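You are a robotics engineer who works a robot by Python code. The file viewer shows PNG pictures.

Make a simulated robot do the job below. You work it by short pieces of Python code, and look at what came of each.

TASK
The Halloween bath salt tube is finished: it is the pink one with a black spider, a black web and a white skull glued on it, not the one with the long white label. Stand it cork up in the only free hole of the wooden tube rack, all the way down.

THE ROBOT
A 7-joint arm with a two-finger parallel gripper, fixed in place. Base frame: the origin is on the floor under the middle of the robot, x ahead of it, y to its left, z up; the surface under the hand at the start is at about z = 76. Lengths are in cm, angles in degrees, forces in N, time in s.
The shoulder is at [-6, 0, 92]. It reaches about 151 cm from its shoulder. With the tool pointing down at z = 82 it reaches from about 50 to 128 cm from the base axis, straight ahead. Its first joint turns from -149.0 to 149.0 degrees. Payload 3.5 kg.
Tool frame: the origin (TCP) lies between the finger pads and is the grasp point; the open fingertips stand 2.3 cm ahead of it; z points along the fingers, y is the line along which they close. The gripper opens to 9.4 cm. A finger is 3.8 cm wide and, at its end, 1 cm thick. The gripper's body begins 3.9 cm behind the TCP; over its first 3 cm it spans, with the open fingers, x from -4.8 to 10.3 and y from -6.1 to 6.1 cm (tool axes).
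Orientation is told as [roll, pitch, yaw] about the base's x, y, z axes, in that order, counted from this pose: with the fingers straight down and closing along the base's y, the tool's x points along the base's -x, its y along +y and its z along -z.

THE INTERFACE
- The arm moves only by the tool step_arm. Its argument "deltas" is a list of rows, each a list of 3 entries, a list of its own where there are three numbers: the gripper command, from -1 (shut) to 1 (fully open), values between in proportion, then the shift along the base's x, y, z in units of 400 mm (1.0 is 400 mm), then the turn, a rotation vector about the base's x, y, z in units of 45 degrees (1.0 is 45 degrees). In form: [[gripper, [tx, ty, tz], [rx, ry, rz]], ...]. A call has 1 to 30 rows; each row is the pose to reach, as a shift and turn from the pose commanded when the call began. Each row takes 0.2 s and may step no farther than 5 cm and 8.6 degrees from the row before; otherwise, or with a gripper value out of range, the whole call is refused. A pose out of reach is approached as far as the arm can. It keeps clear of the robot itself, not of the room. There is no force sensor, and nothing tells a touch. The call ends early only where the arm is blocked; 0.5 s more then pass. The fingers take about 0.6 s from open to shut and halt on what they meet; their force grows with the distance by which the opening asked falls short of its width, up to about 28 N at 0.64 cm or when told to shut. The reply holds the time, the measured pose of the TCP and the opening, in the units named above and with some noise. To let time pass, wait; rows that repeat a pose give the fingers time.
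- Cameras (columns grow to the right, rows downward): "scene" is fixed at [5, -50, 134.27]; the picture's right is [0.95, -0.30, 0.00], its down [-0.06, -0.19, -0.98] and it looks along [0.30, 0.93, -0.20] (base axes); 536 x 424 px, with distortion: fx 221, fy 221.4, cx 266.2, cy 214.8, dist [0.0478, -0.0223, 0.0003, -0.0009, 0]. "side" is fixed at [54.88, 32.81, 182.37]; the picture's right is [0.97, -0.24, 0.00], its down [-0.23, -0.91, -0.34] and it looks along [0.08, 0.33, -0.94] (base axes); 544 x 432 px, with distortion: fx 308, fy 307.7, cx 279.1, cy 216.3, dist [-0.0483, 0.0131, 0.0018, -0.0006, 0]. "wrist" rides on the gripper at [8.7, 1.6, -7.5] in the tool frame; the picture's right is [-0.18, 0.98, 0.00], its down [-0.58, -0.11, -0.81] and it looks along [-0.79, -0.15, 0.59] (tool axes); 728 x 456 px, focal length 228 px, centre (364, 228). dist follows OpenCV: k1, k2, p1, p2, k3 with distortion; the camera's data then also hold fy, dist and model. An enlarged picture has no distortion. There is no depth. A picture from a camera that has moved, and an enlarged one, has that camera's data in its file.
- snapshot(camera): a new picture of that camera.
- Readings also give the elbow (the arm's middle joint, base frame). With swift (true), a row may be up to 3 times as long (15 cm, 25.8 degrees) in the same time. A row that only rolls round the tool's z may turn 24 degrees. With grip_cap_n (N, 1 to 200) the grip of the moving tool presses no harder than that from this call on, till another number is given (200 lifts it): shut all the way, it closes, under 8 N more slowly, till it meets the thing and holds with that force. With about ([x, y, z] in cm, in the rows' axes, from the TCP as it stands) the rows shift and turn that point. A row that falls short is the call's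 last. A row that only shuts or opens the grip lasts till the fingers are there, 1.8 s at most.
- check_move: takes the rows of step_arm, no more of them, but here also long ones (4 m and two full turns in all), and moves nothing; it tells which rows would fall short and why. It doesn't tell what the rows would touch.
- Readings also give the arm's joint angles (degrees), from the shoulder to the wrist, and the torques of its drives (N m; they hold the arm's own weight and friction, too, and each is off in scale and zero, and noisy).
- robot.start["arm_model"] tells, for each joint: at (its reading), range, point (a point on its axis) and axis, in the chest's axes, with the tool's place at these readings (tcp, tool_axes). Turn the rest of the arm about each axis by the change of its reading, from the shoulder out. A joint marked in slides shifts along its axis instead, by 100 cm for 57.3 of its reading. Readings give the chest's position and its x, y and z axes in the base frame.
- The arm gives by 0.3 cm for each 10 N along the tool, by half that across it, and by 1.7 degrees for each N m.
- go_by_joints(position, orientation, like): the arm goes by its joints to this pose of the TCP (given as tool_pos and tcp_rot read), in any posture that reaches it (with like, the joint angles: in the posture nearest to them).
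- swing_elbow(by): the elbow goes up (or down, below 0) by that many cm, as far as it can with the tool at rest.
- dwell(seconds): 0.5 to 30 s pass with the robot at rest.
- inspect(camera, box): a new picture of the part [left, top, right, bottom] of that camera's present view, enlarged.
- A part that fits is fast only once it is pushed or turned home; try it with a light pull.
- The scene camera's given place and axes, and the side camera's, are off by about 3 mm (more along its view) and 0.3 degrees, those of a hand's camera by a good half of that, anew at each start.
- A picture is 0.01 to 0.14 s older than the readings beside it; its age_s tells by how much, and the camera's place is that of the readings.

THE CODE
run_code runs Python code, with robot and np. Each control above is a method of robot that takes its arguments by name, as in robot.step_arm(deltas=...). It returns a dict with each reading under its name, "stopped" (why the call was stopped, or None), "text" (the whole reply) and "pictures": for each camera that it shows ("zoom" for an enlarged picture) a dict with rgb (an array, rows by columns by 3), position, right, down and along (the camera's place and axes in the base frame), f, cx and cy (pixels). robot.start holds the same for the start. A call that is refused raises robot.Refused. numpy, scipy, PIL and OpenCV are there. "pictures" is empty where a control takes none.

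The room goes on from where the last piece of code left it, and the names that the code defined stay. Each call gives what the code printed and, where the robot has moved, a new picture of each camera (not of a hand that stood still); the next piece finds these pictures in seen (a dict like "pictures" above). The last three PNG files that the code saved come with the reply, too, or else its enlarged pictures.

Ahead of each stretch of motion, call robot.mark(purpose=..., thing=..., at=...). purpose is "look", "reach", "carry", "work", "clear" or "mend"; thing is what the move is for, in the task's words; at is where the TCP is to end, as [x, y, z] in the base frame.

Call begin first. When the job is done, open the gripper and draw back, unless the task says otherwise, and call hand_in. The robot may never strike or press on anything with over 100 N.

Request:
begin()

```text
The code runs in /workdir/runs/start0.
time_s: 0.0
tool_pos: [44.31, 61.54, 107.14]
tcp_rot: [-0.2, 0.0, 0.1]
opening: 9.4
joint angles: [-50.6, 112.2, 9.0, 9.3, 0.0, -112.2, 50.6]
joint torques: [-0.17, 29.66, 15.46, 11.99, 0.02, -0.07, -0.12]
elbow: [38.51, 54.37, 120.6]
chest position: [-6.0, 0.23, 91.9]
chest axes: [[1.0, 0.0, 0.0004], [0.0, 1.0, -0.0012], [-0.0004, 0.0012, 1.0]]
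at 0 s; pictures: scene, wrist, side
```

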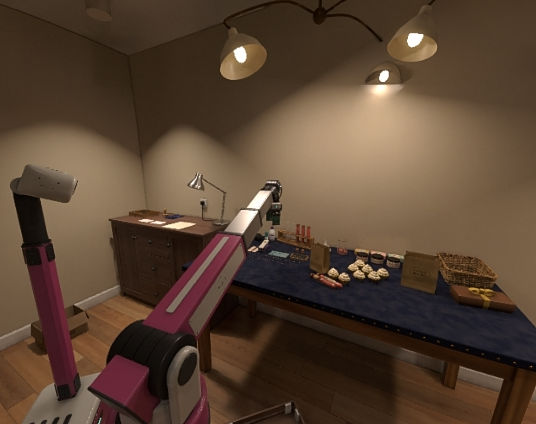

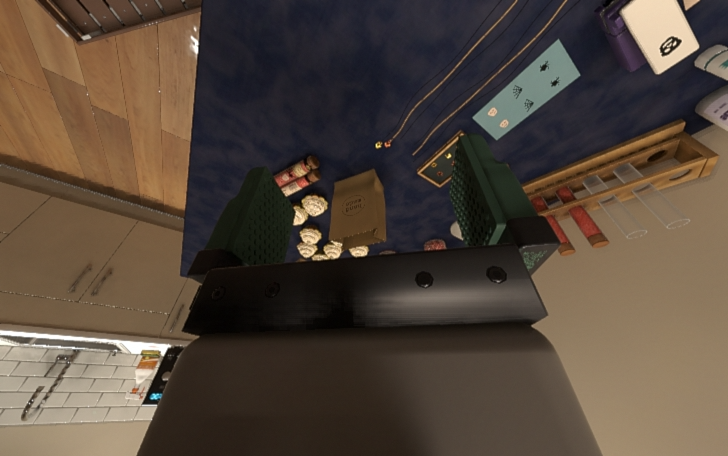

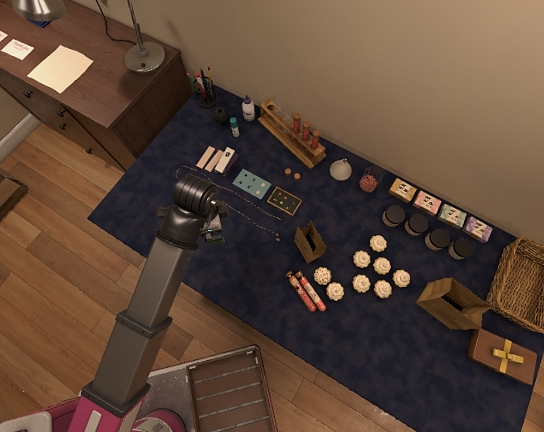

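```python
import json
print(robot.start.keys())
print(robot.start['arm_model'])
for k,v in robot.start['pictures'].items():
    print(k,{a:b for a,b in v.items() if a!='rgb'})
from PIL import Image
def sv(r,name):
    p=r['pictures']
    k='zoom' if 'zoom' in p else list(p)[0]
    Image.fromarray(np.asarray(p[k]['rgb']).astype(np.uint8)).save(name)
    print(name,p[k]['rgb'].shape,{a:b for a,b in p[k].items() if a!='rgb'})
    return p[k]
z1=sv(robot.inspect(camera='side',box=[270,255,350,319]),'a.png')
z2=sv(robot.inspect(camera='side',box=[245,92,345,172]),'b.png')
z3=sv(robot.inspect(camera='scene',box=[260,205,360,295]),'c.png')
```

```text
dict_keys(['stopped', 'text', 'time_s', 'tool_pos', 'tcp_rot', 'opening', 'joint angles', 'joint torques', 'elbow', 'chest position', 'chest axes', 'pictures', 'arm_model'])
{'at': [-50.64, 112.23, 8.98, 9.27, 0.0, -112.23, 50.65], 'range': [[-147.0, 147.0], [38.0, 138.0], [0.0, 23.0], [0.0, 23.0], [-164.0, 164.0], [-115.0, 115.0], [-172.0, 172.0]], 'point': [[0.03, -0.1, -12.91], [0.04, -0.11, 0.09], [33.9, 41.13, 21.95], [44.57, 54.13, 28.84], [44.57, 54.13, 28.84], [50.44, 61.29, 32.63], [50.44, 61.3, 26.13]], 'axis': [[-0.0004, 0.0012, -1.0], [0.7732, -0.6342, -0.0011], [0.5872, 0.7152, 0.379], [0.5872, 0.7152, 0.379], [0.5872, 0.7152, 0.379], [0.7732, -0.6342, -0.0011], [-0.0004, 0.0013, -1.0]], 'slides': [False, False, True, True, False, False, False], 'tcp': [50.44, 61.31, 15.43], 'tool_axes': [[-1.0, 0.0001, 0.0004], [0.0001, 1.0, 0.0013], [-0.0004, 0.0013, -1.0]]}
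scene {'position': array([  5.  , -50.  , 134.27]), 'right': array([ 0.9534, -0.3018,  0.    ]), 'down': array([-0.0607, -0.1917, -0.9796]), 'along': array([ 0.2956,  0.9339, -0.2011]), 'f': 221.0, 'cx': 266.2, 'cy': 214.8, 'fy': 221.4, 'dist': array([ 0.0478, -0.0223,  0.0003, -0.0009,  0.    ]), 'model': 'radial', 'age_s': 0.067}
wrist {'position': array([ 35.72,  63.25, 114.55]), 'right': array([ 1.841e-01,  9.829e-01, -4.000e-04]), 'down': array([ 0.582 , -0.1086,  0.8059]), 'along': array([ 0.7921, -0.1486, -0.5921]), 'f': 227.5, 'cx': 364.0, 'cy': 228.0, 'age_s': 0.048}
side {'position': array([ 54.88,  32.81, 182.37]), 'right': array([ 0.9702, -0.2424,  0.    ]), 'down': array([-0.2282, -0.9132, -0.3376]), 'along': array([ 0.0818,  0.3275, -0.9413]), 'f': 308.0, 'cx': 279.1, 'cy': 216.3, 'fy': 307.7, 'dist': array([-0.0483,  0.0131,  0.0018, -0.0006,  0.    ]), 'model': 'radial', 'age_s': 0.081}
a.png (435, 544, 3) {'position': array([ 54.88,  32.81, 182.37]), 'right': array([ 0.9702, -0.2424,  0.    ]), 'down': array([-0.2282, -0.9132, -0.3376]), 'along': array([ 0.0818,  0.3275, -0.9413]), 'f': 2072.5, 'cx': 62.4, 'cy': -260.7, 'age_s': 0.081}
b.png (435, 544, 3) {'position': array([ 54.88,  32.81, 182.37]), 'right': array([ 0.9702, -0.2424,  0.    ]), 'down': array([-0.2282, -0.9132, -0.3376]), 'along': array([ 0.0818,  0.3275, -0.9413]), 'f': 1642.7, 'cx': 185.6, 'cy': 672.0, 'age_s': 0.081}
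c.png (421, 536, 3) {'position': array([  5.  , -50.  , 134.27]), 'right': array([ 0.9534, -0.3018,  0.    ]), 'down': array([-0.0607, -0.1917, -0.9796]), 'along': array([ 0.2956,  0.9339, -0.2011]), 'f': 1041.8, 'cx': 62.8, 'cy': 45.8, 'age_s': 0.067}
at 0 s; pictures: a.png, b.png, c.png
```

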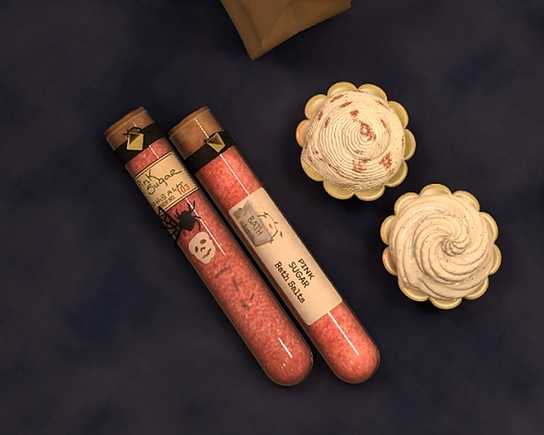

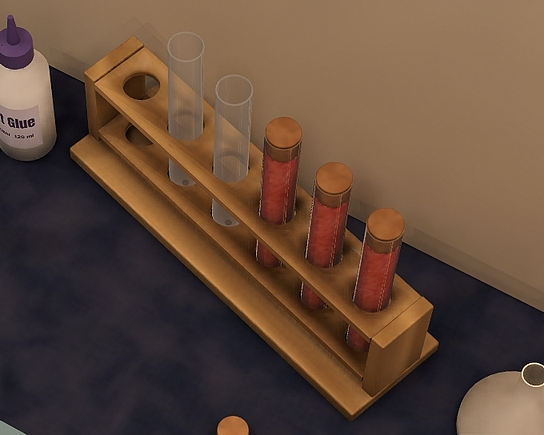

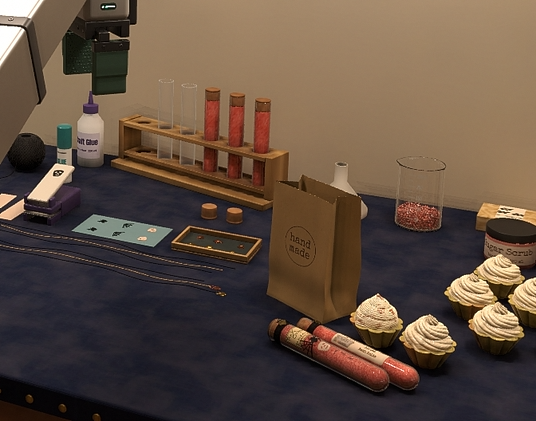

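```python
import cv2
def up(p,name,s=2):
    im=Image.fromarray(np.asarray(p['rgb']).astype(np.uint8))
    im=im.resize((im.width*s,im.height*s),Image.LANCZOS); im.save(name)
def zoom(cam,box,name,s=2):
    p=robot.inspect(camera=cam,box=box)['pictures']['zoom']; up(p,name,s); print(name,p['f'],p['cx'],p['cy'],p['rgb'].shape); return p
sT=zoom('scene',[305,262,350,298],'a.png')
sR=zoom('scene',[272,215,320,253],'b.png')
wR=zoom('wrist',[520,100,728,260],'c.png')
```

```text
a.png 2608.1 -450.5 -552.1 (421, 536, 3)
b.png 2457.8 -62.6 -1.9 (421, 536, 3)
c.png 648.3 -309.4 364.8 (456, 728, 3)
at 0 s; pictures: a.png, b.png, c.png
```

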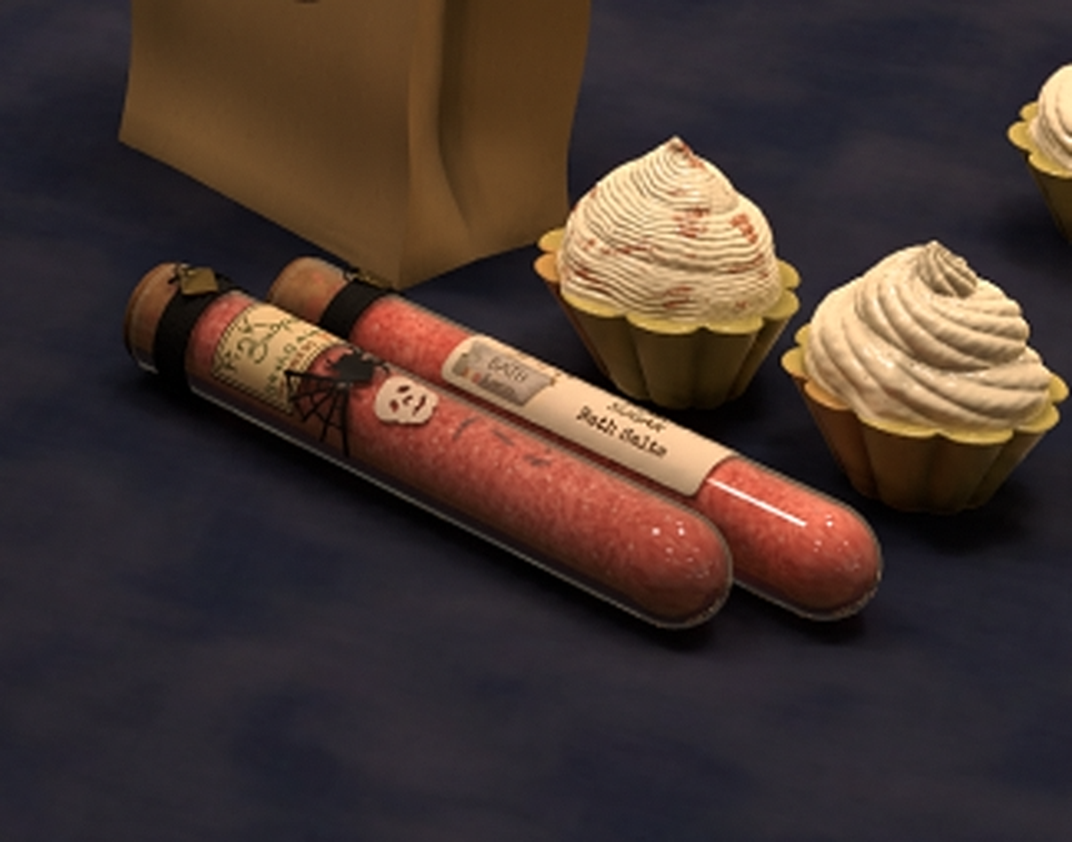

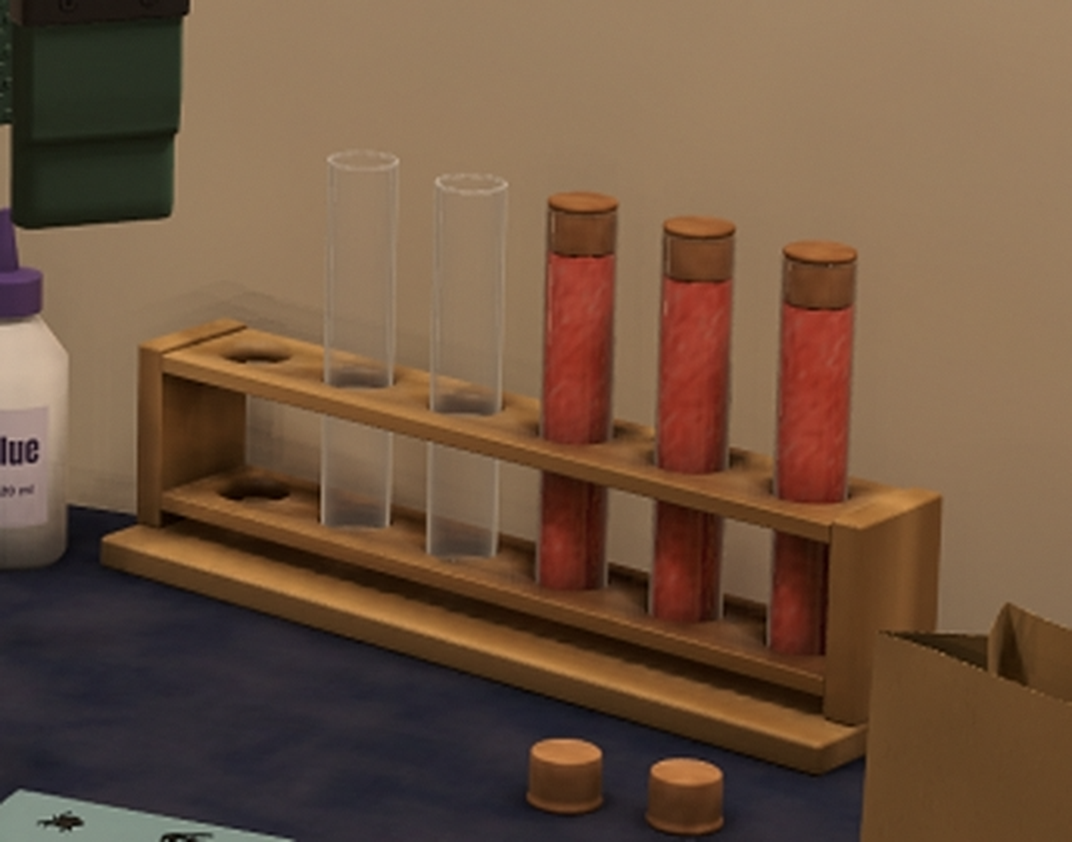

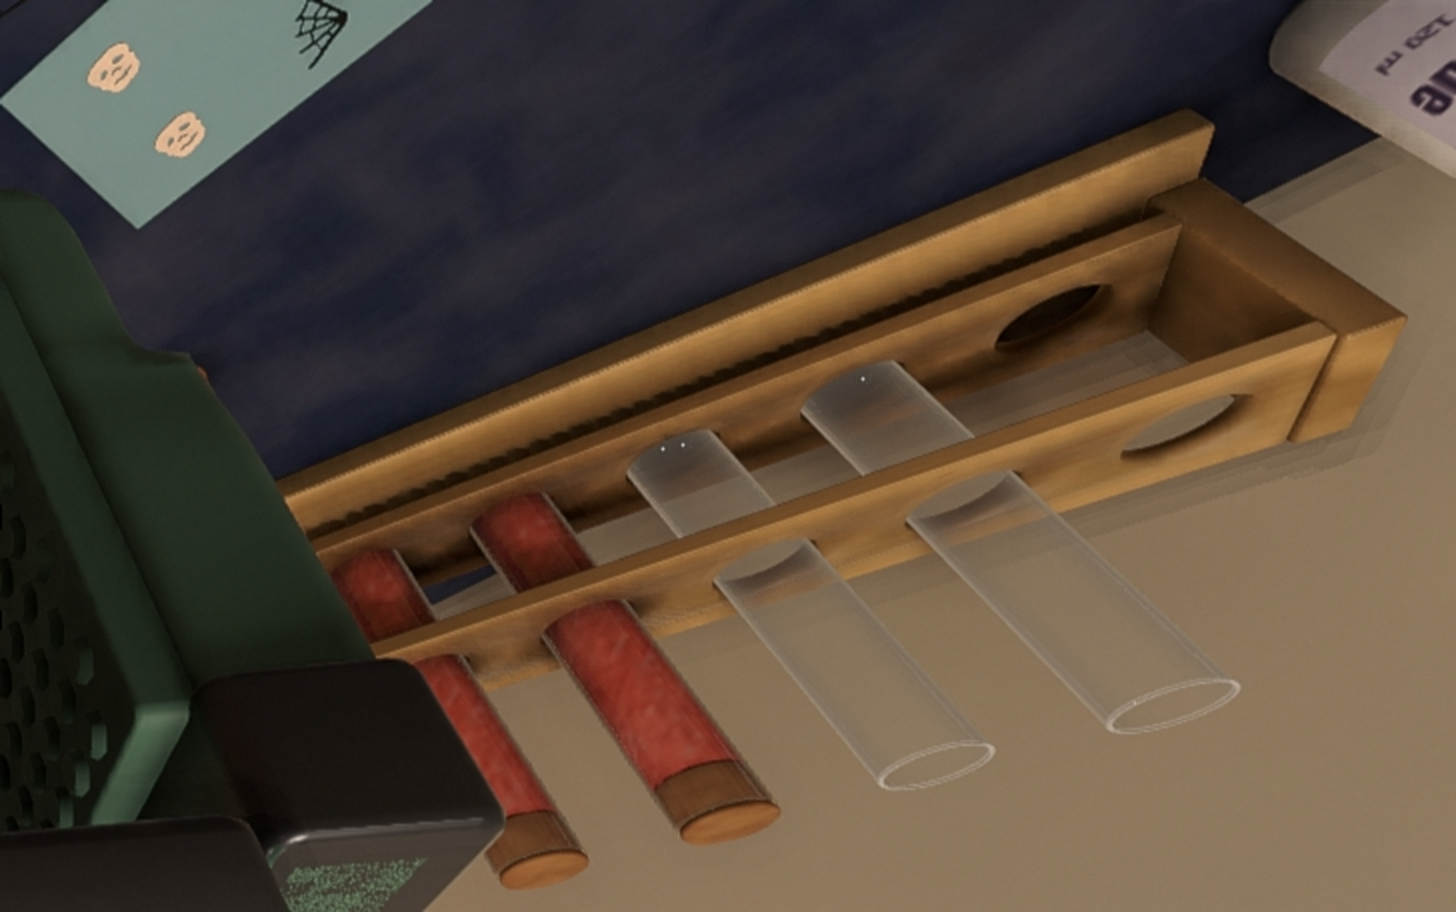

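```python
dT=zoom('side',[277,266,337,314],'a.png')
dR=zoom('side',[250,94,310,142],'b.png')
wT=zoom('wrist',[262,140,342,205],'c.png')
```

```text
a.png 2762.1 20.1 -446.1 (435, 544, 3)
b.png 2733.0 263.5 1097.4 (435, 544, 3)
c.png 1595.8 799.0 617.4 (456, 728, 3)
at 0 s; pictures: a.png, b.png, c.png
```

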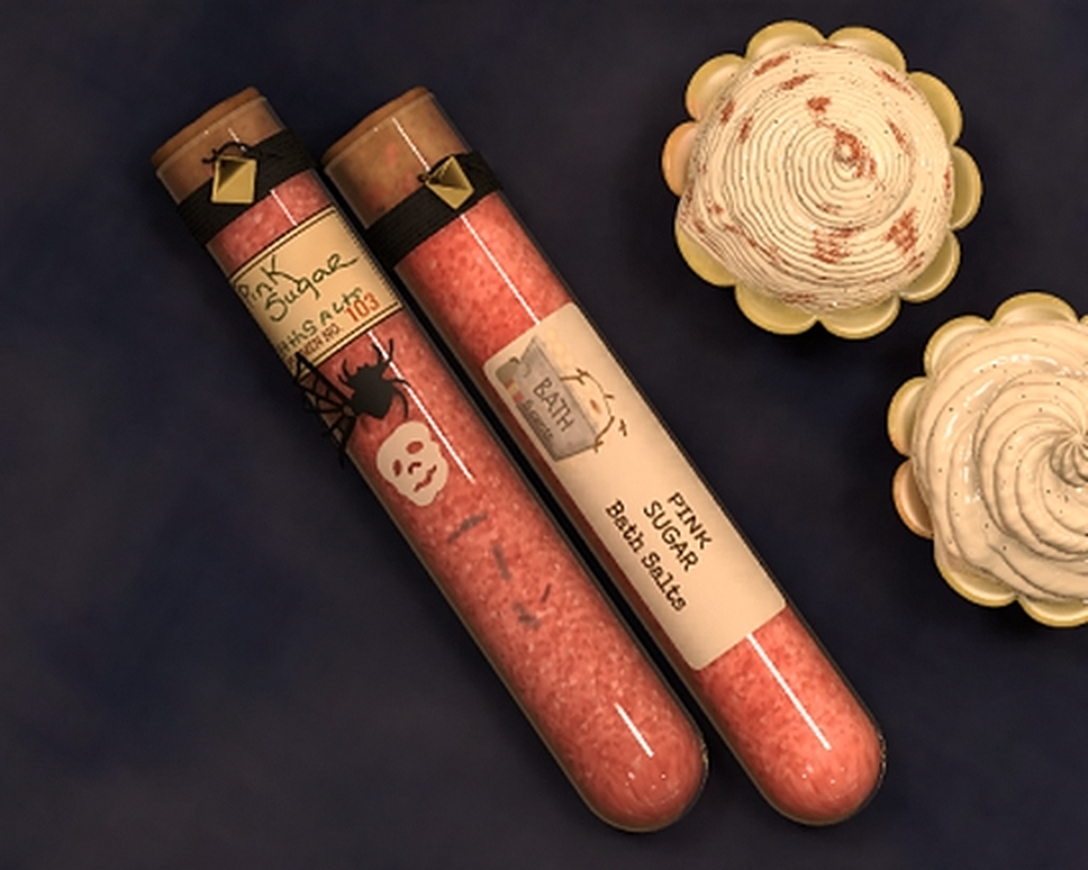

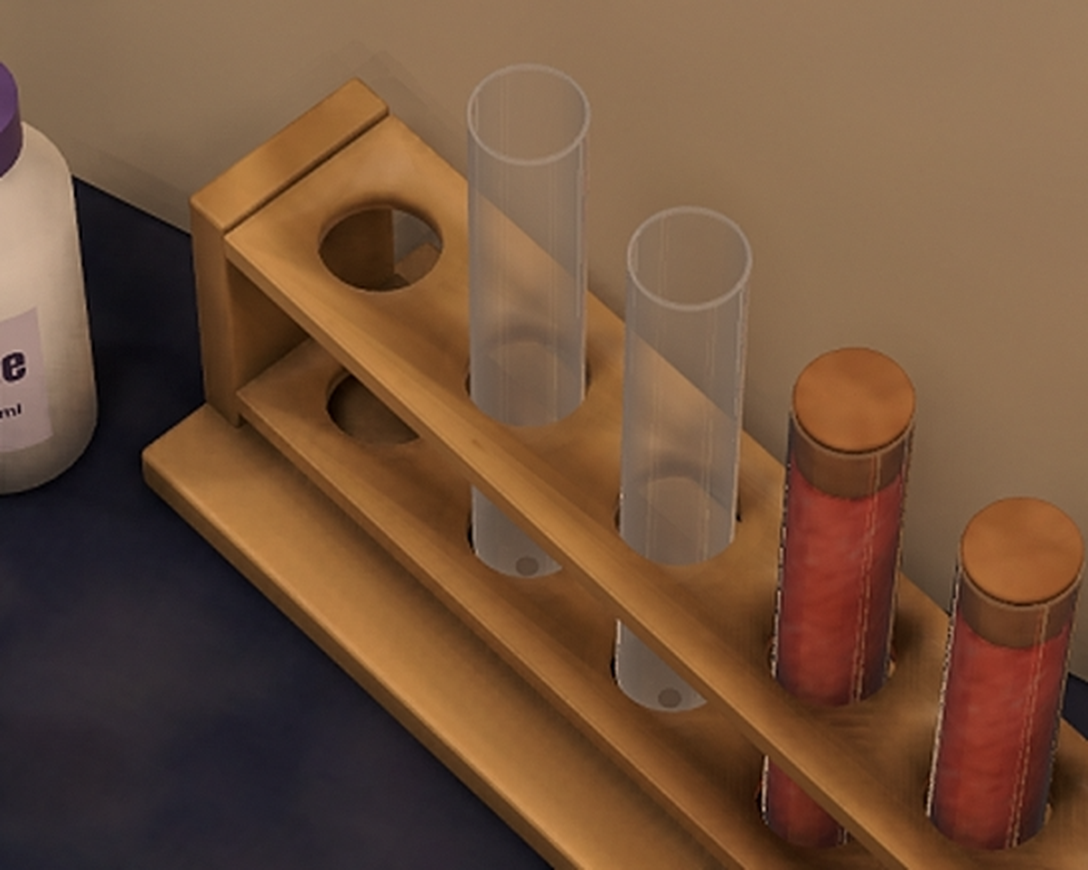

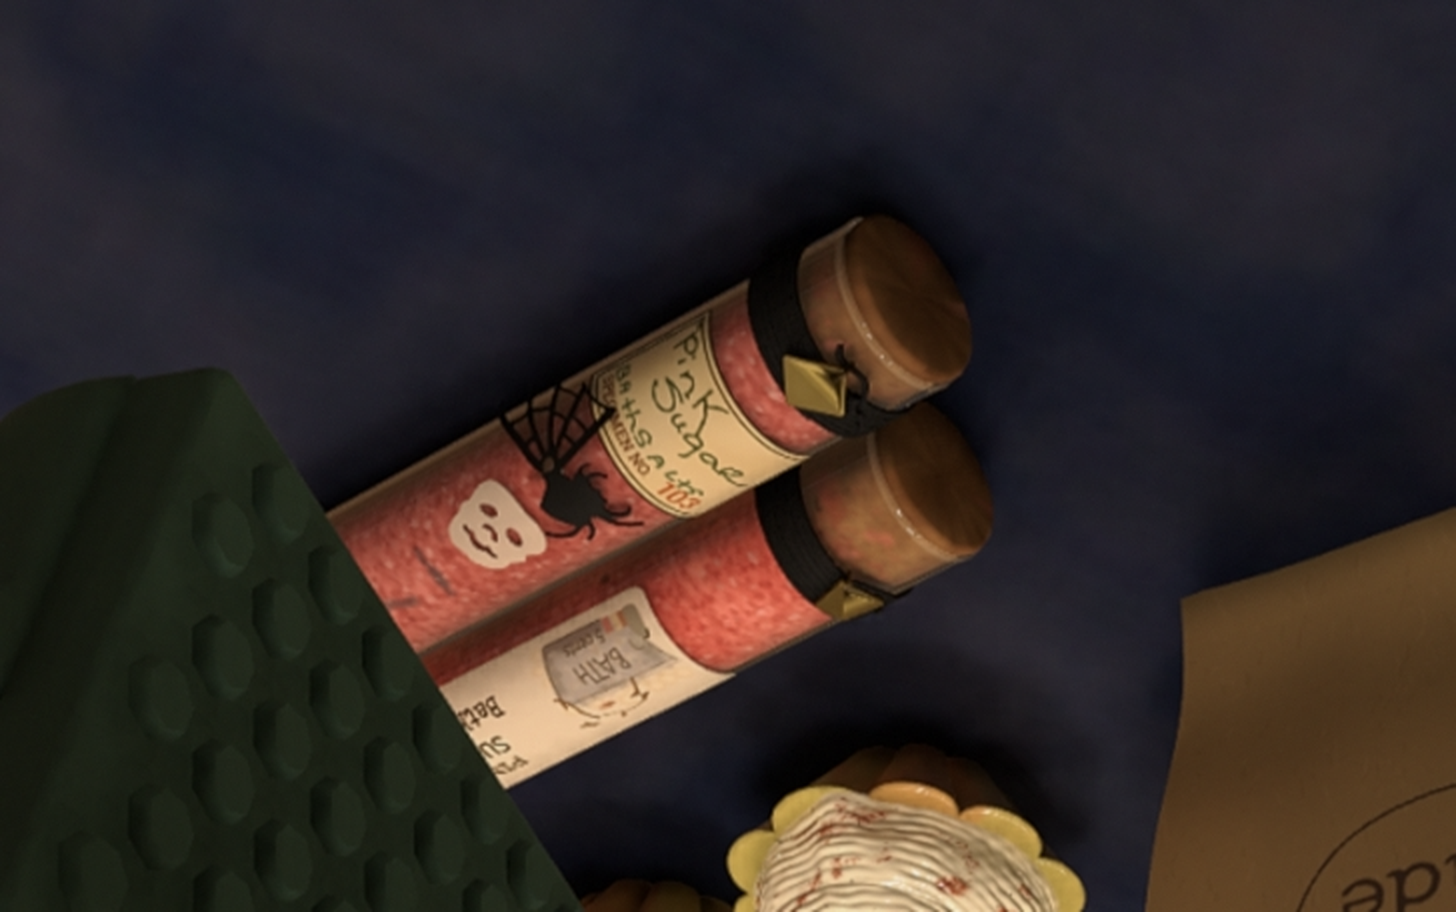

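```python
def ray(p,u,v,s=2):
    x=((u+0.5)/s-0.5-p['cx'])/p['f']; y=((v+0.5)/s-0.5-p['cy'])/p['f']
    d=p['along']+x*p['right']+y*p['down']; return np.array(p['position'],float),d/np.linalg.norm(d)
def tri(*rs):
    A=np.zeros((3,3));b=np.zeros(3)
    for o,d in rs:
        M=np.eye(3)-np.outer(d,d);A+=M;b+=M@o
    X=np.linalg.solve(A,b)
    return X,[round(float(np.linalg.norm(np.cross(X-o,d))),2) for o,d in rs]
def atz(r,z):
    o,d=r; return o+d*(z-o[2])/d[2]
def proj(p,X,s=2):
    d=np.array(X)-p['position']; z=d@p['along']
    return np.array([(p['cx']+p['f']*(d@p['right'])/z+0.5)*s-0.5,(p['cy']+p['f']*(d@p['down'])/z+0.5)*s-0.5])
np.set_printoptions(precision=2,suppress=True)
print('hole top',tri(ray(sR,257,354),ray(dR,380,247),ray(wR,1183,427)))
print('hole low',tri(ray(sR,255,490),ray(dR,383,405),ray(wR,1050,317)))
print('empty1 top',tri(ray(sR,363,160),ray(dR,529,114),ray(wR,1173,705)))
print('empty2 top',tri(ray(sR,471,183),ray(dR,689,258),ray(wR,936,765)))
print('cork3 top',tri(ray(sR,583,201),ray(dR,854,398),ray(wR,731,822)))
print('cork4 top',tri(ray(sR,699,225),ray(dR,1022,549),ray(wR,544,870)))
print('rack corner top front left',tri(ray(sR,139,346),ray(dR,191,199),ray(wR,1407,318)))
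print('rack base corner',tri(ray(sR,102,539),ray(dR,143,456),ray(wR,1214,127)))
print('rack base corner bottom',tri(ray(sR,102,563),ray(dR,146,482),ray(wR,1191,108)))
print('skull',tri(ray(sT,406,402),ray(dT,412,463),ray(wT,496,525)))
print('spider',tri(ray(sT,353,368),ray(dT,371,391),ray(wT,573,499)))
print('stud',tri(ray(sT,198,279),ray(dT,234,178),ray(wT,815,386)))
print('cork end', tri(ray(dT,203,124),ray(wT,908,295)))
print('bottom sphere', tri(ray(sT,671,566),ray(dT,641,765)))
print('bottom sphere 2', tri(ray(sT,823,559),ray(dT,820,759)))
print('cupcake tip', tri(ray(sT,677,140),ray(dT,845,153)))
```

```text
hole top (array([ 70.85, 111.08,  84.94]), [0.42, 0.28, 0.42])
hole low (array([ 70.75, 110.94,  79.82]), [0.39, 0.29, 0.43])
empty1 top (array([ 73.21, 107.14,  92.95]), [0.44, 0.27, 0.41])
empty2 top (array([ 75.47, 102.95,  92.92]), [0.42, 0.24, 0.41])
cork3 top (array([77.75, 98.8 , 93.07]), [0.43, 0.23, 0.44])
cork4 top (array([80.  , 94.57, 93.08]), [0.42, 0.22, 0.45])
rack corner top front left (array([ 67.13, 113.23,  85.07]), [0.4, 0.29, 0.32])
rack base corner (array([ 65.34, 112.18,  78.2 ]), [0.36, 0.3, 0.27])
rack base corner bottom (array([ 65.33, 112.21,  77.26]), [0.35, 0.32, 0.28])
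skull (array([63.91, 41.65, 78.82]), [0.23, 0.17, 0.35])
spider (array([63.49, 43.08, 79.  ]), [0.2, 0.19, 0.33])
stud (array([62.02, 47.4 , 79.29]), [0.21, 0.19, 0.34])
cork end (array([61.91, 48.62, 77.36]), [0.19, 0.19])
bottom sphere (array([66.74, 35.57, 77.91]), [0.05, 0.05])
bottom sphere 2 (array([69.94, 34.87, 77.91]), [0.02, 0.02])
cupcake tip (array([72.7 , 44.69, 82.62]), [0.03, 0.03])
at 0 s; pictures: none, as the robot has not moved
```

```python
dB=zoom('side',[270,212,360,284],'a.png')
sB=zoom('scene',[295,228,365,290],'b.png')
sG=zoom('scene',[240,172,310,232],'c.png')
```

```text
a.png 1851.2 54.8 26.2 (435, 544, 3)
b.png 1512.2 -165.6 -89.8 (421, 536, 3)
c.png 1556.8 206.1 300.4 (421, 536, 3)
at 0 s; pictures: a.png, b.png, c.png
```

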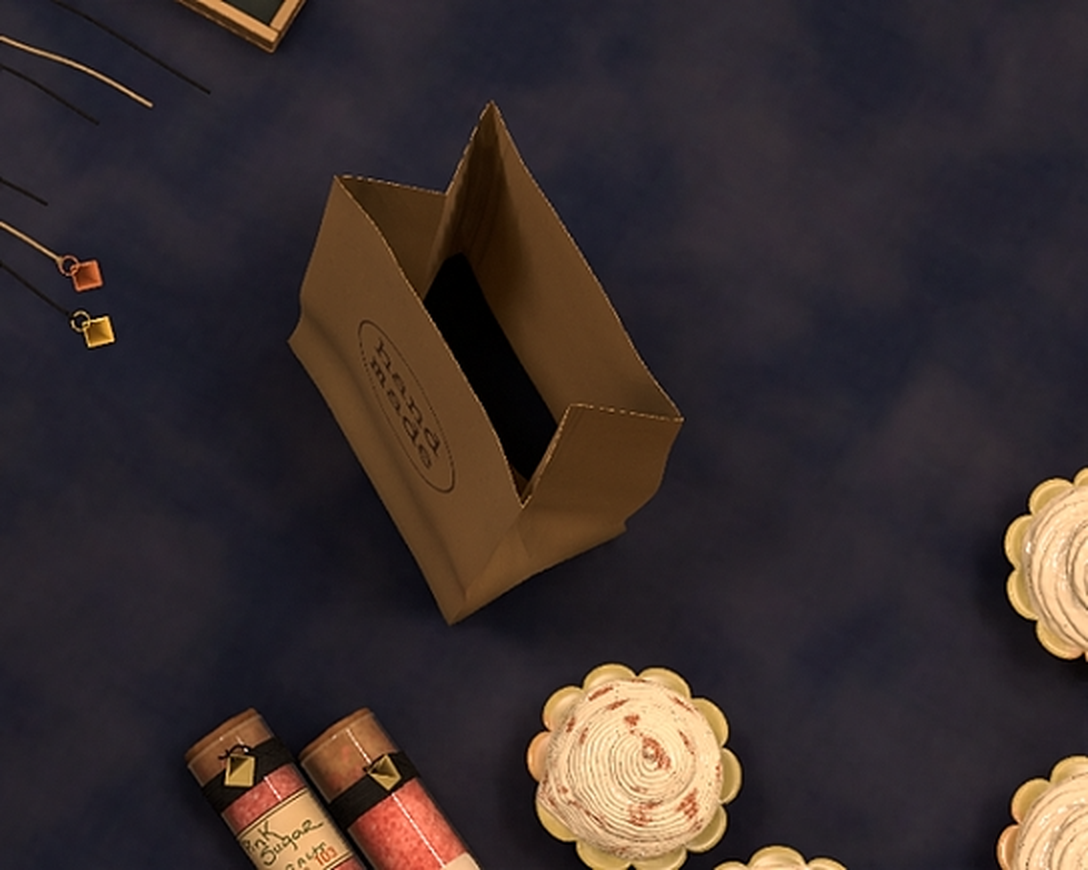

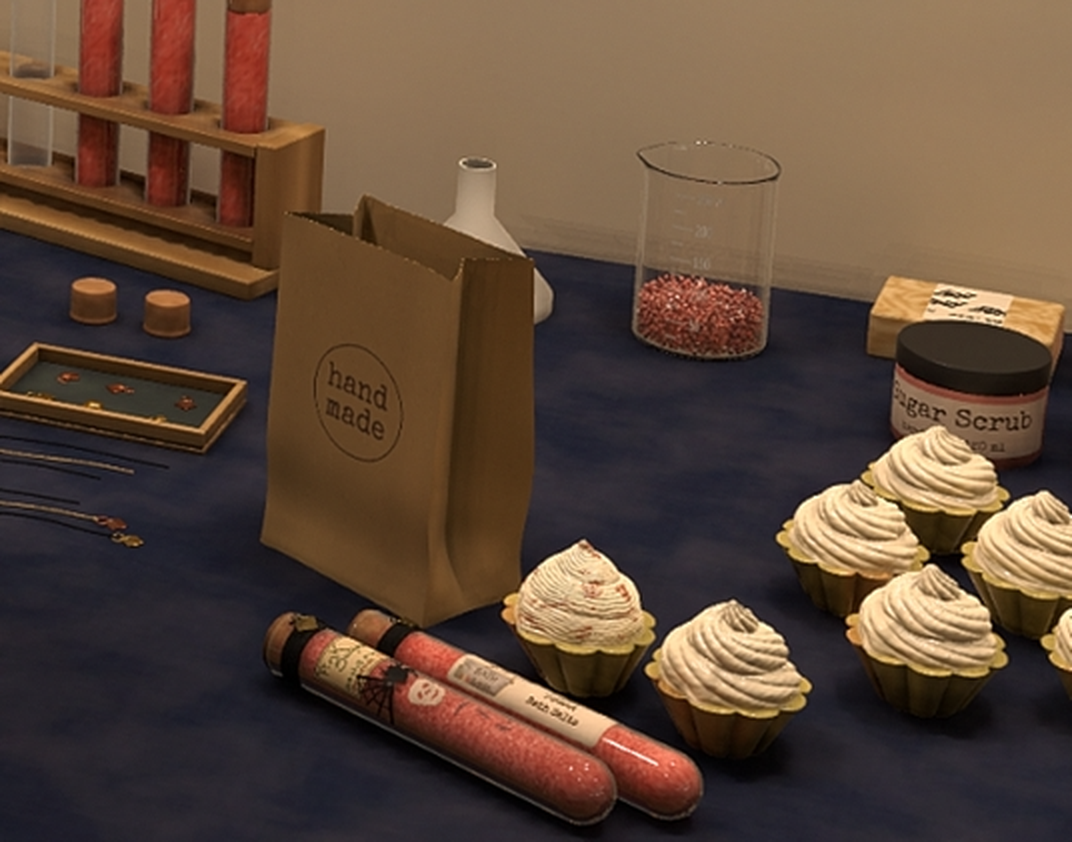

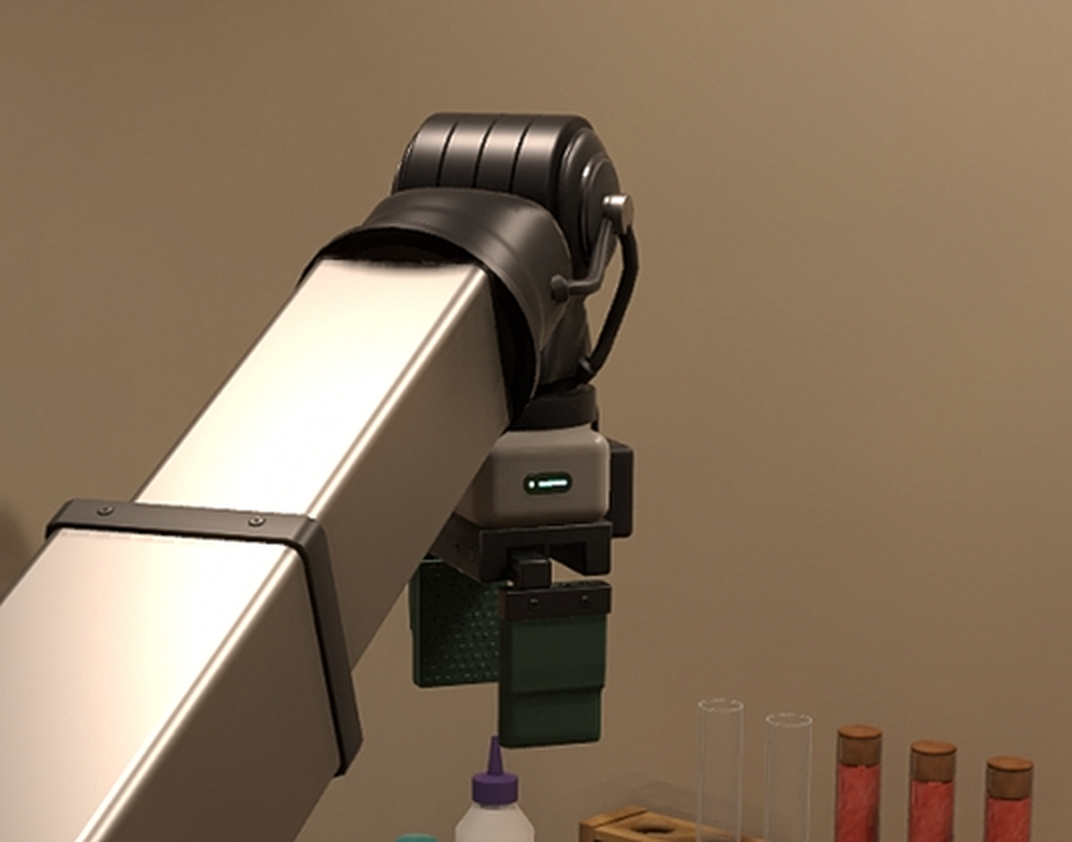

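```python
dG=zoom('side',[150,165,250,255],'a.png')
dL=zoom('side',[180,60,330,220],'b.png')
wB=zoom('wrist',[290,150,450,260],'c.png')
```

```text
a.png 1475.0 653.7 248.8 (435, 544, 3)
b.png 821.4 337.4 425.3 (435, 544, 3)
c.png 943.0 339.1 323.3 (456, 728, 3)
at 0 s; pictures: a.png, b.png, c.png
```

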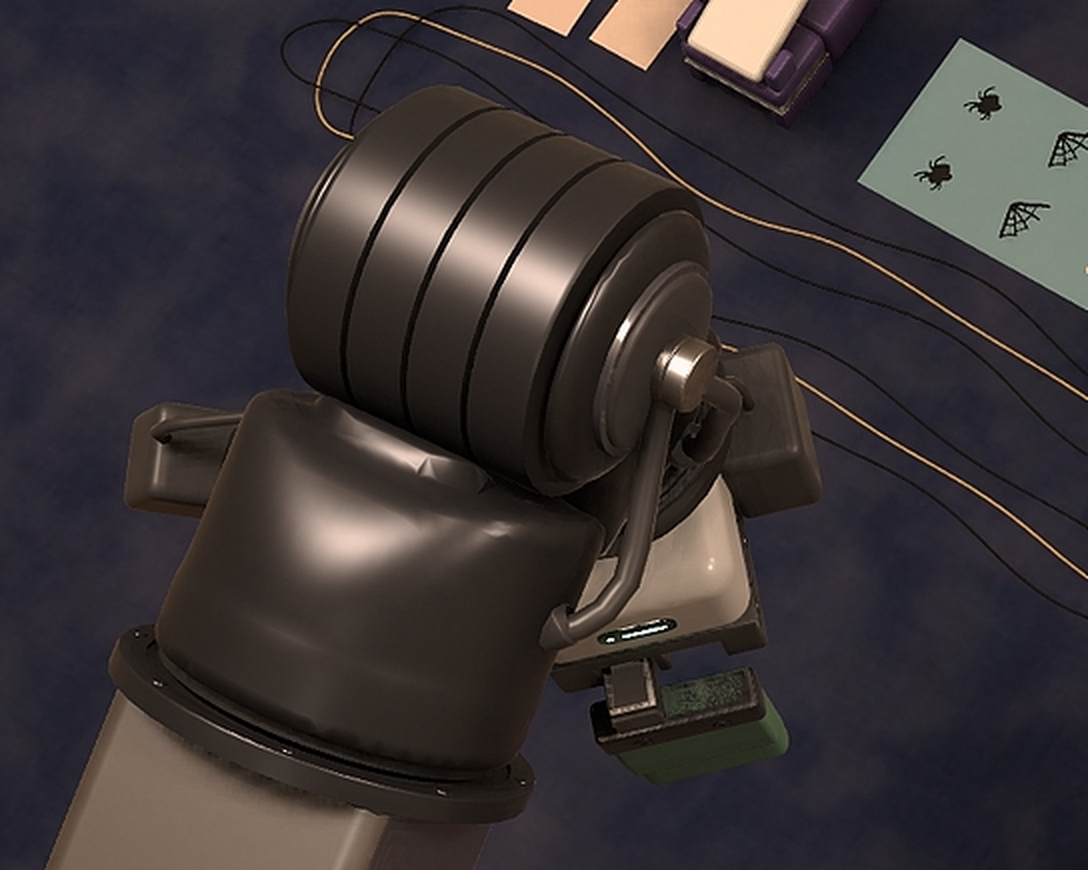

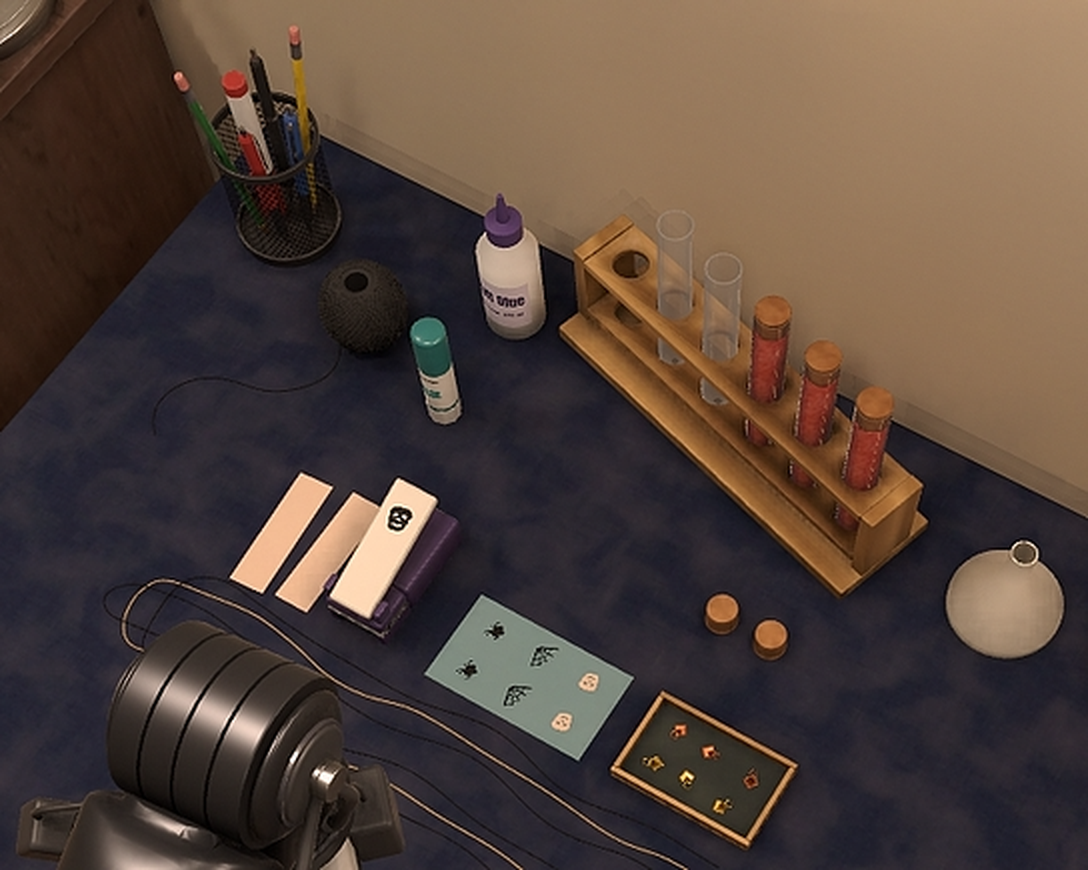

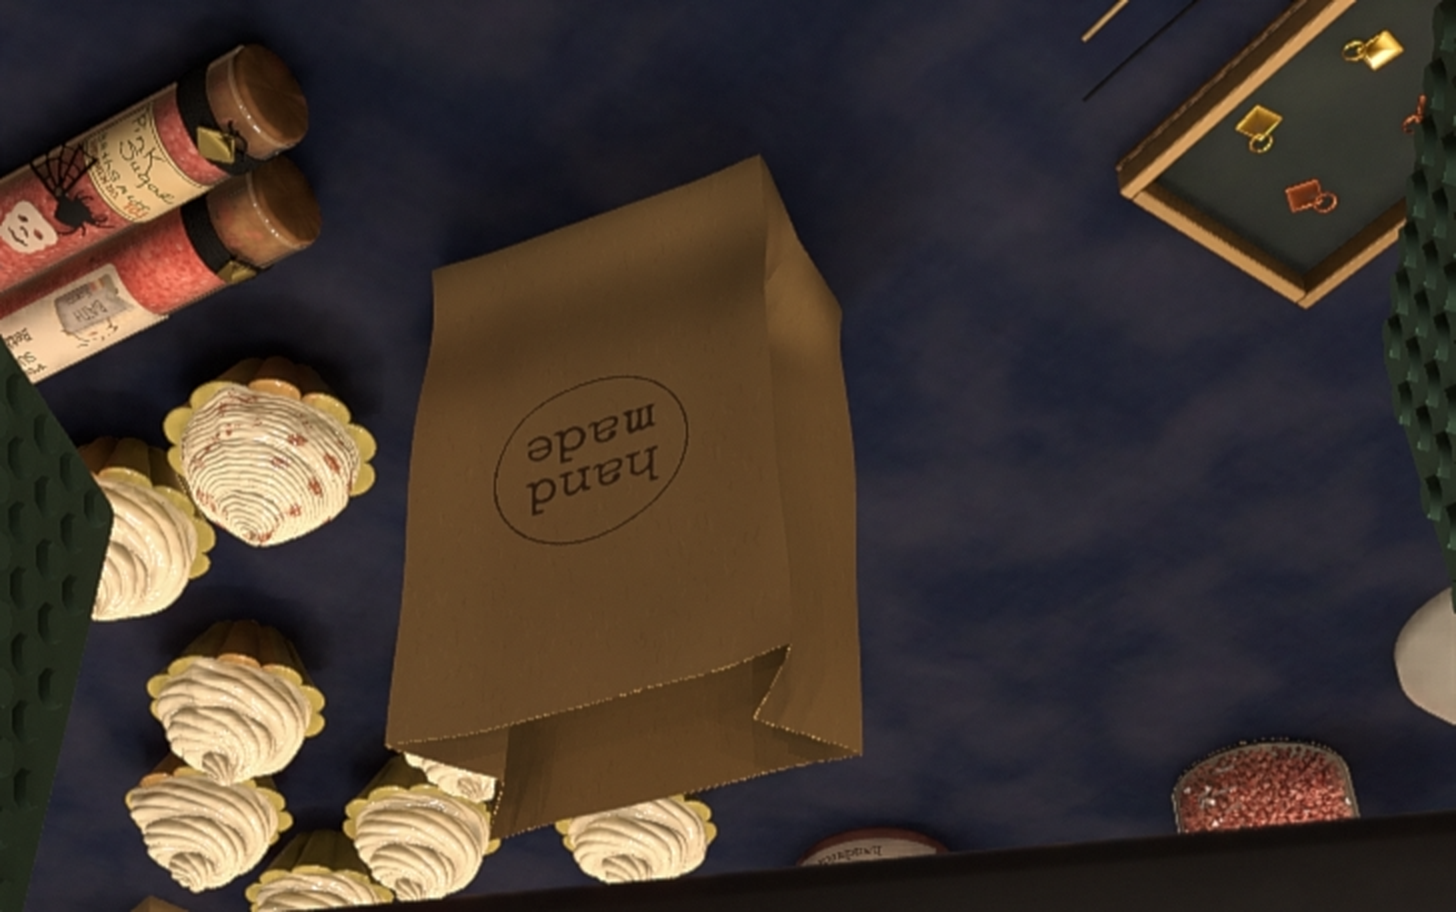

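```python
from scipy.optimize import least_squares
from scipy.spatial.transform import Rotation as Rot
cams={'scene':[sT,sR,sB,sG],'side':[dT,dR,dB,dG,dL],'w0':[wR,wT,wB]}
def camof(p):
    for k,v in cams.items():
        if any(p is q for q in v): return k
obs={
'hole':[(sR,257,354),(dR,380,247),(wR,1183,427)],
'holelow':[(sR,255,490),(dR,383,405),(wR,1050,317)],
'e1':[(sR,363,160),(dR,529,114),(wR,1173,705)],
'e2':[(sR,471,183),(dR,689,258),(wR,936,765)],
'c3':[(sR,583,201),(dR,854,398),(wR,731,822)],
'c4':[(sR,699,225),(dR,1022,549),(wR,544,870)],
'rc':[(sR,139,346),(dR,191,199),(wR,1407,318)],
'rb':[(sR,102,539),(dR,143,456),(wR,1214,127)],
'rbb':[(sR,102,563),(dR,146,482),(wR,1191,108)],
'skull':[(sT,406,402),(dT,412,463),(wT,496,525)],
'spider':[(sT,353,368),(dT,371,391),(wT,573,499)],
'stud':[(sT,198,279),(dT,234,178),(wT,815,386)],
'corkend':[(dT,203,124),(wT,908,295)],
'corkend2':[(dT,375,124),(wT,932,478)],
'bs':[(sT,671,566),(dT,641,765)],
'bs2':[(sT,823,559),(dT,820,759)],
'bagA':[(sB,426,628),(dB,451,625),(wB,433,270)],
'bagB':[(sB,261,540),(dB,288,341),(wB,760,154)],
'bagAt':[(sB,451,279),(dB,523,505),(wB,386,745)],
'bagBt':[(sB,286,212),(dB,336,176),(wB,789,646)],
'bagCt':[(sB,365,195),(dB,492,101),(wB,862,754)],
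'bagDt':[(sB,533,260),(dB,683,419),(wB,492,838)],
'cord1':[(sB,134,471),(dB,152,105),(wB,1084,40)],
'cord2':[(sB,168,466),(dB,210,93),(wB,1084,100)],
'tray':[(sB,204,452),(dB,273,52),(wB,1117,170)],
'cup':[(sT,677,140),(dT,845,153)],
}
def adj(p,c):
    R=Rot.from_rotvec(np.radians(c[3:6])).as_matrix()
    q=dict(p); q['position']=np.array(p['position'])+c[:3]
    for k in('right','down','along'): q[k]=R@np.array(p[k])
    return q
def BA(obs,sig):
    names=list(obs); cn=list(cams)
    X0=np.concatenate([np.zeros(6*len(cn))]+[tri(*[ray(*o) for o in obs[n]])[0] for n in names])
    def res(x):
        C={k:x[6*i:6*i+6] for i,k in enumerate(cn)}; P=x[6*len(cn):].reshape(-1,3); r=[]
        for k in cn: r+=list(C[k][:3]/sig[k][0])+list(C[k][3:]/sig[k][1])
        for n,X in zip(names,P):
            for p,u,v in obs[n]:
                r+=list((proj(adj(p,C[camof(p)]),X)-[u,v])/3.0)
        return np.array(r)
    s=least_squares(res,X0,loss='soft_l1')
    C={k:s.x[6*i:6*i+6] for i,k in enumerate(cn)}; P=dict(zip(names,s.x[6*len(cn):].reshape(-1,3)))
    cov=np.linalg.inv(s.jac.T@s.jac); sd=np.sqrt(np.diag(cov))[6*len(cn):].reshape(-1,3)
    for k in cn: print(k,C[k])
    for n,e in zip(names,sd): print(n,P[n],e,[np.round(proj(adj(p,C[camof(p)]),P[n])-[u,v]).tolist() for p,u,v in obs[n]])
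    return C,P
sig={'scene':(0.3,0.3),'side':(0.3,0.3),'w0':(0.18,0.2)}
C,P=BA(obs,sig)
a=P['corkend']-P['bs']; a[2]=0; a/=np.linalg.norm(a); n=np.array([a[1],-a[0],0])
print(a,np.degrees(np.arctan2(a[1],a[0])))
for k in ['corkend2','bs','bs2','stud','spider','skull','bagA','bagB','bagAt','bagBt','cup']:
    d=P[k]-P['corkend']; print(k,round(d@a,2),round(d@n,2),round(P[k][2],2))
```

```text
scene [-0.01  0.13 -0.07 -0.15  0.31 -0.16]
side [-0.01 -0.19  0.16  0.02  0.1   0.01]
w0 [ 0.01  0.02 -0.03 -0.05 -0.11  0.15]
hole [ 71.09 111.61  84.24] [0.31 0.42 0.36] [[-0.0, 1.0], [0.0, 0.0], [1.0, 1.0]]
holelow [ 70.99 111.48  79.07] [0.31 0.43 0.38] [[-1.0, 2.0], [0.0, 0.0], [1.0, 2.0]]
e1 [ 73.44 107.57  92.36] [0.3  0.38 0.32] [[0.0, 0.0], [-0.0, -0.0], [-0.0, 0.0]]
e2 [ 75.71 103.34  92.34] [0.3  0.36 0.31] [[-0.0, 0.0], [0.0, 0.0], [0.0, 0.0]]
c3 [78.   99.15 92.49] [0.29 0.34 0.31] [[-0.0, 1.0], [0.0, 0.0], [0.0, 1.0]]
c4 [80.26 94.89 92.51] [0.29 0.32 0.31] [[-0.0, 0.0], [0.0, 0.0], [1.0, 0.0]]
rc [ 67.34 113.73  84.41] [0.3  0.43 0.36] [[2.0, -1.0], [0.0, 0.0], [0.0, -1.0]]
rb [ 65.53 112.7   77.48] [0.3  0.44 0.38] [[1.0, -1.0], [-0.0, -0.0], [-1.0, -2.0]]
rbb [ 65.52 112.76  76.51] [0.31 0.44 0.39] [[0.0, -1.0], [-2.0, -2.0], [-2.0, -1.0]]
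skull [63.97 41.53 78.39] [0.23 0.23 0.25] [[-1.0, -0.0], [1.0, 0.0], [-0.0, -0.0]]
spider [63.55 42.96 78.57] [0.22 0.23 0.25] [[1.0, -1.0], [0.0, -1.0], [-1.0, -1.0]]
stud [62.08 47.3  78.84] [0.22 0.22 0.25] [[-1.0, -0.0], [1.0, -0.0], [-0.0, -0.0]]
corkend [61.82 48.59 77.49] [0.23 0.23 0.26] [[-1.0, 2.0], [1.0, 1.0]]
corkend2 [64.98 47.8  77.53] [0.23 0.23 0.27] [[-1.0, 2.0], [1.0, 1.0]]
bs [66.67 35.42 77.27] [0.24 0.23 0.26] [[1.0, -0.0], [-1.0, -0.0]]
bs2 [69.89 34.73 77.24] [0.24 0.24 0.26] [[0.0, -0.0], [-0.0, -0.0]]
bagA [69.27 50.25 76.01] [0.25 0.24 0.28] [[-3.0, 1.0], [1.0, 0.0], [-0.0, 1.0]]
bagB [66.86 59.58 76.12] [0.25 0.24 0.29] [[-1.0, 0.0], [0.0, -0.0], [-0.0, 0.0]]
bagAt [69.77 50.23 91.1 ] [0.22 0.22 0.24] [[1.0, 1.0], [-1.0, 1.0], [1.0, 1.0]]
bagBt [67.53 59.73 91.13] [0.23 0.22 0.24] [[-1.0, -1.0], [1.0, 0.0], [0.0, -0.0]]
bagCt [72.03 60.78 91.07] [0.23 0.23 0.25] [[-0.0, -1.0], [0.0, -1.0], [-1.0, -1.0]]
bagDt [74.37 51.44 90.98] [0.23 0.23 0.25] [[1.0, 1.0], [-0.0, -1.0], [-1.0, 0.0]]
cord1 [64.76 67.7  76.26] [0.25 0.24 0.3 ] [[-0.0, -0.0], [1.0, -0.0], [-0.0, -0.0]]
cord2 [66.54 67.68 76.24] [0.25 0.25 0.3 ] [[1.0, 0.0], [-0.0, -1.0], [-0.0, -0.0]]
tray [68.76 68.45 76.36] [0.26 0.25 0.3 ] [[0.0, -1.0], [1.0, -1.0], [-1.0, -1.0]]
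cup [72.72 44.62 81.88] [0.23 0.23 0.26] [[-1.0, 0.0], [0.0, 0.0]]
[-0.35  0.94  0.  ] 110.20860567616933
corkend2 -1.84 2.69 77.53
bs -14.03 -0.0 77.27
bs2 -15.8 2.78 77.24
stud -1.3 -0.21 78.84
spider -5.88 -0.32 78.57
skull -7.37 -0.43 78.39
bagA -1.02 7.56 76.01
bagB 8.57 8.53 76.12
bagAt -1.21 8.02 91.1
bagBt 8.48 9.21 91.13
cup -7.49 8.85 81.88
at 0 s; pictures: none, as the robot has not moved
```

```python
rs=[robot.snapshot(camera='wrist') for i in range(8)]
for r in rs: print(r.get('tool_pos'),r.get('tcp_rot'),r.get('opening'),r['pictures']['wrist']['position'],r.get('joint angles'))
print(rs[0]['text'])
sL=zoom('scene',[240,212,300,262],'a.png')
wF=zoom('wrist',[170,110,570,345],'b.png')
wL=zoom('wrist',[568,0,728,150],'c.png')
```

```text
None None None [ 35.72  63.25 114.55] None
None None None [ 35.72  63.25 114.55] None
None None None [ 35.72  63.25 114.55] None
None None None [ 35.72  63.25 114.55] None
None None None [ 35.72  63.25 114.55] None
None None None [ 35.72  63.25 114.55] None
None None None [ 35.72  63.25 114.55] None
None None None [ 35.72  63.25 114.55] None
taken
a.png 1869.2 235.9 23.3 (421, 536, 3)
b.png 414.0 353.1 228.9 (456, 728, 3)
c.png 691.5 -378.6 693.1 (456, 728, 3)
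at 0 s; pictures: a.png, b.png, c.png
```

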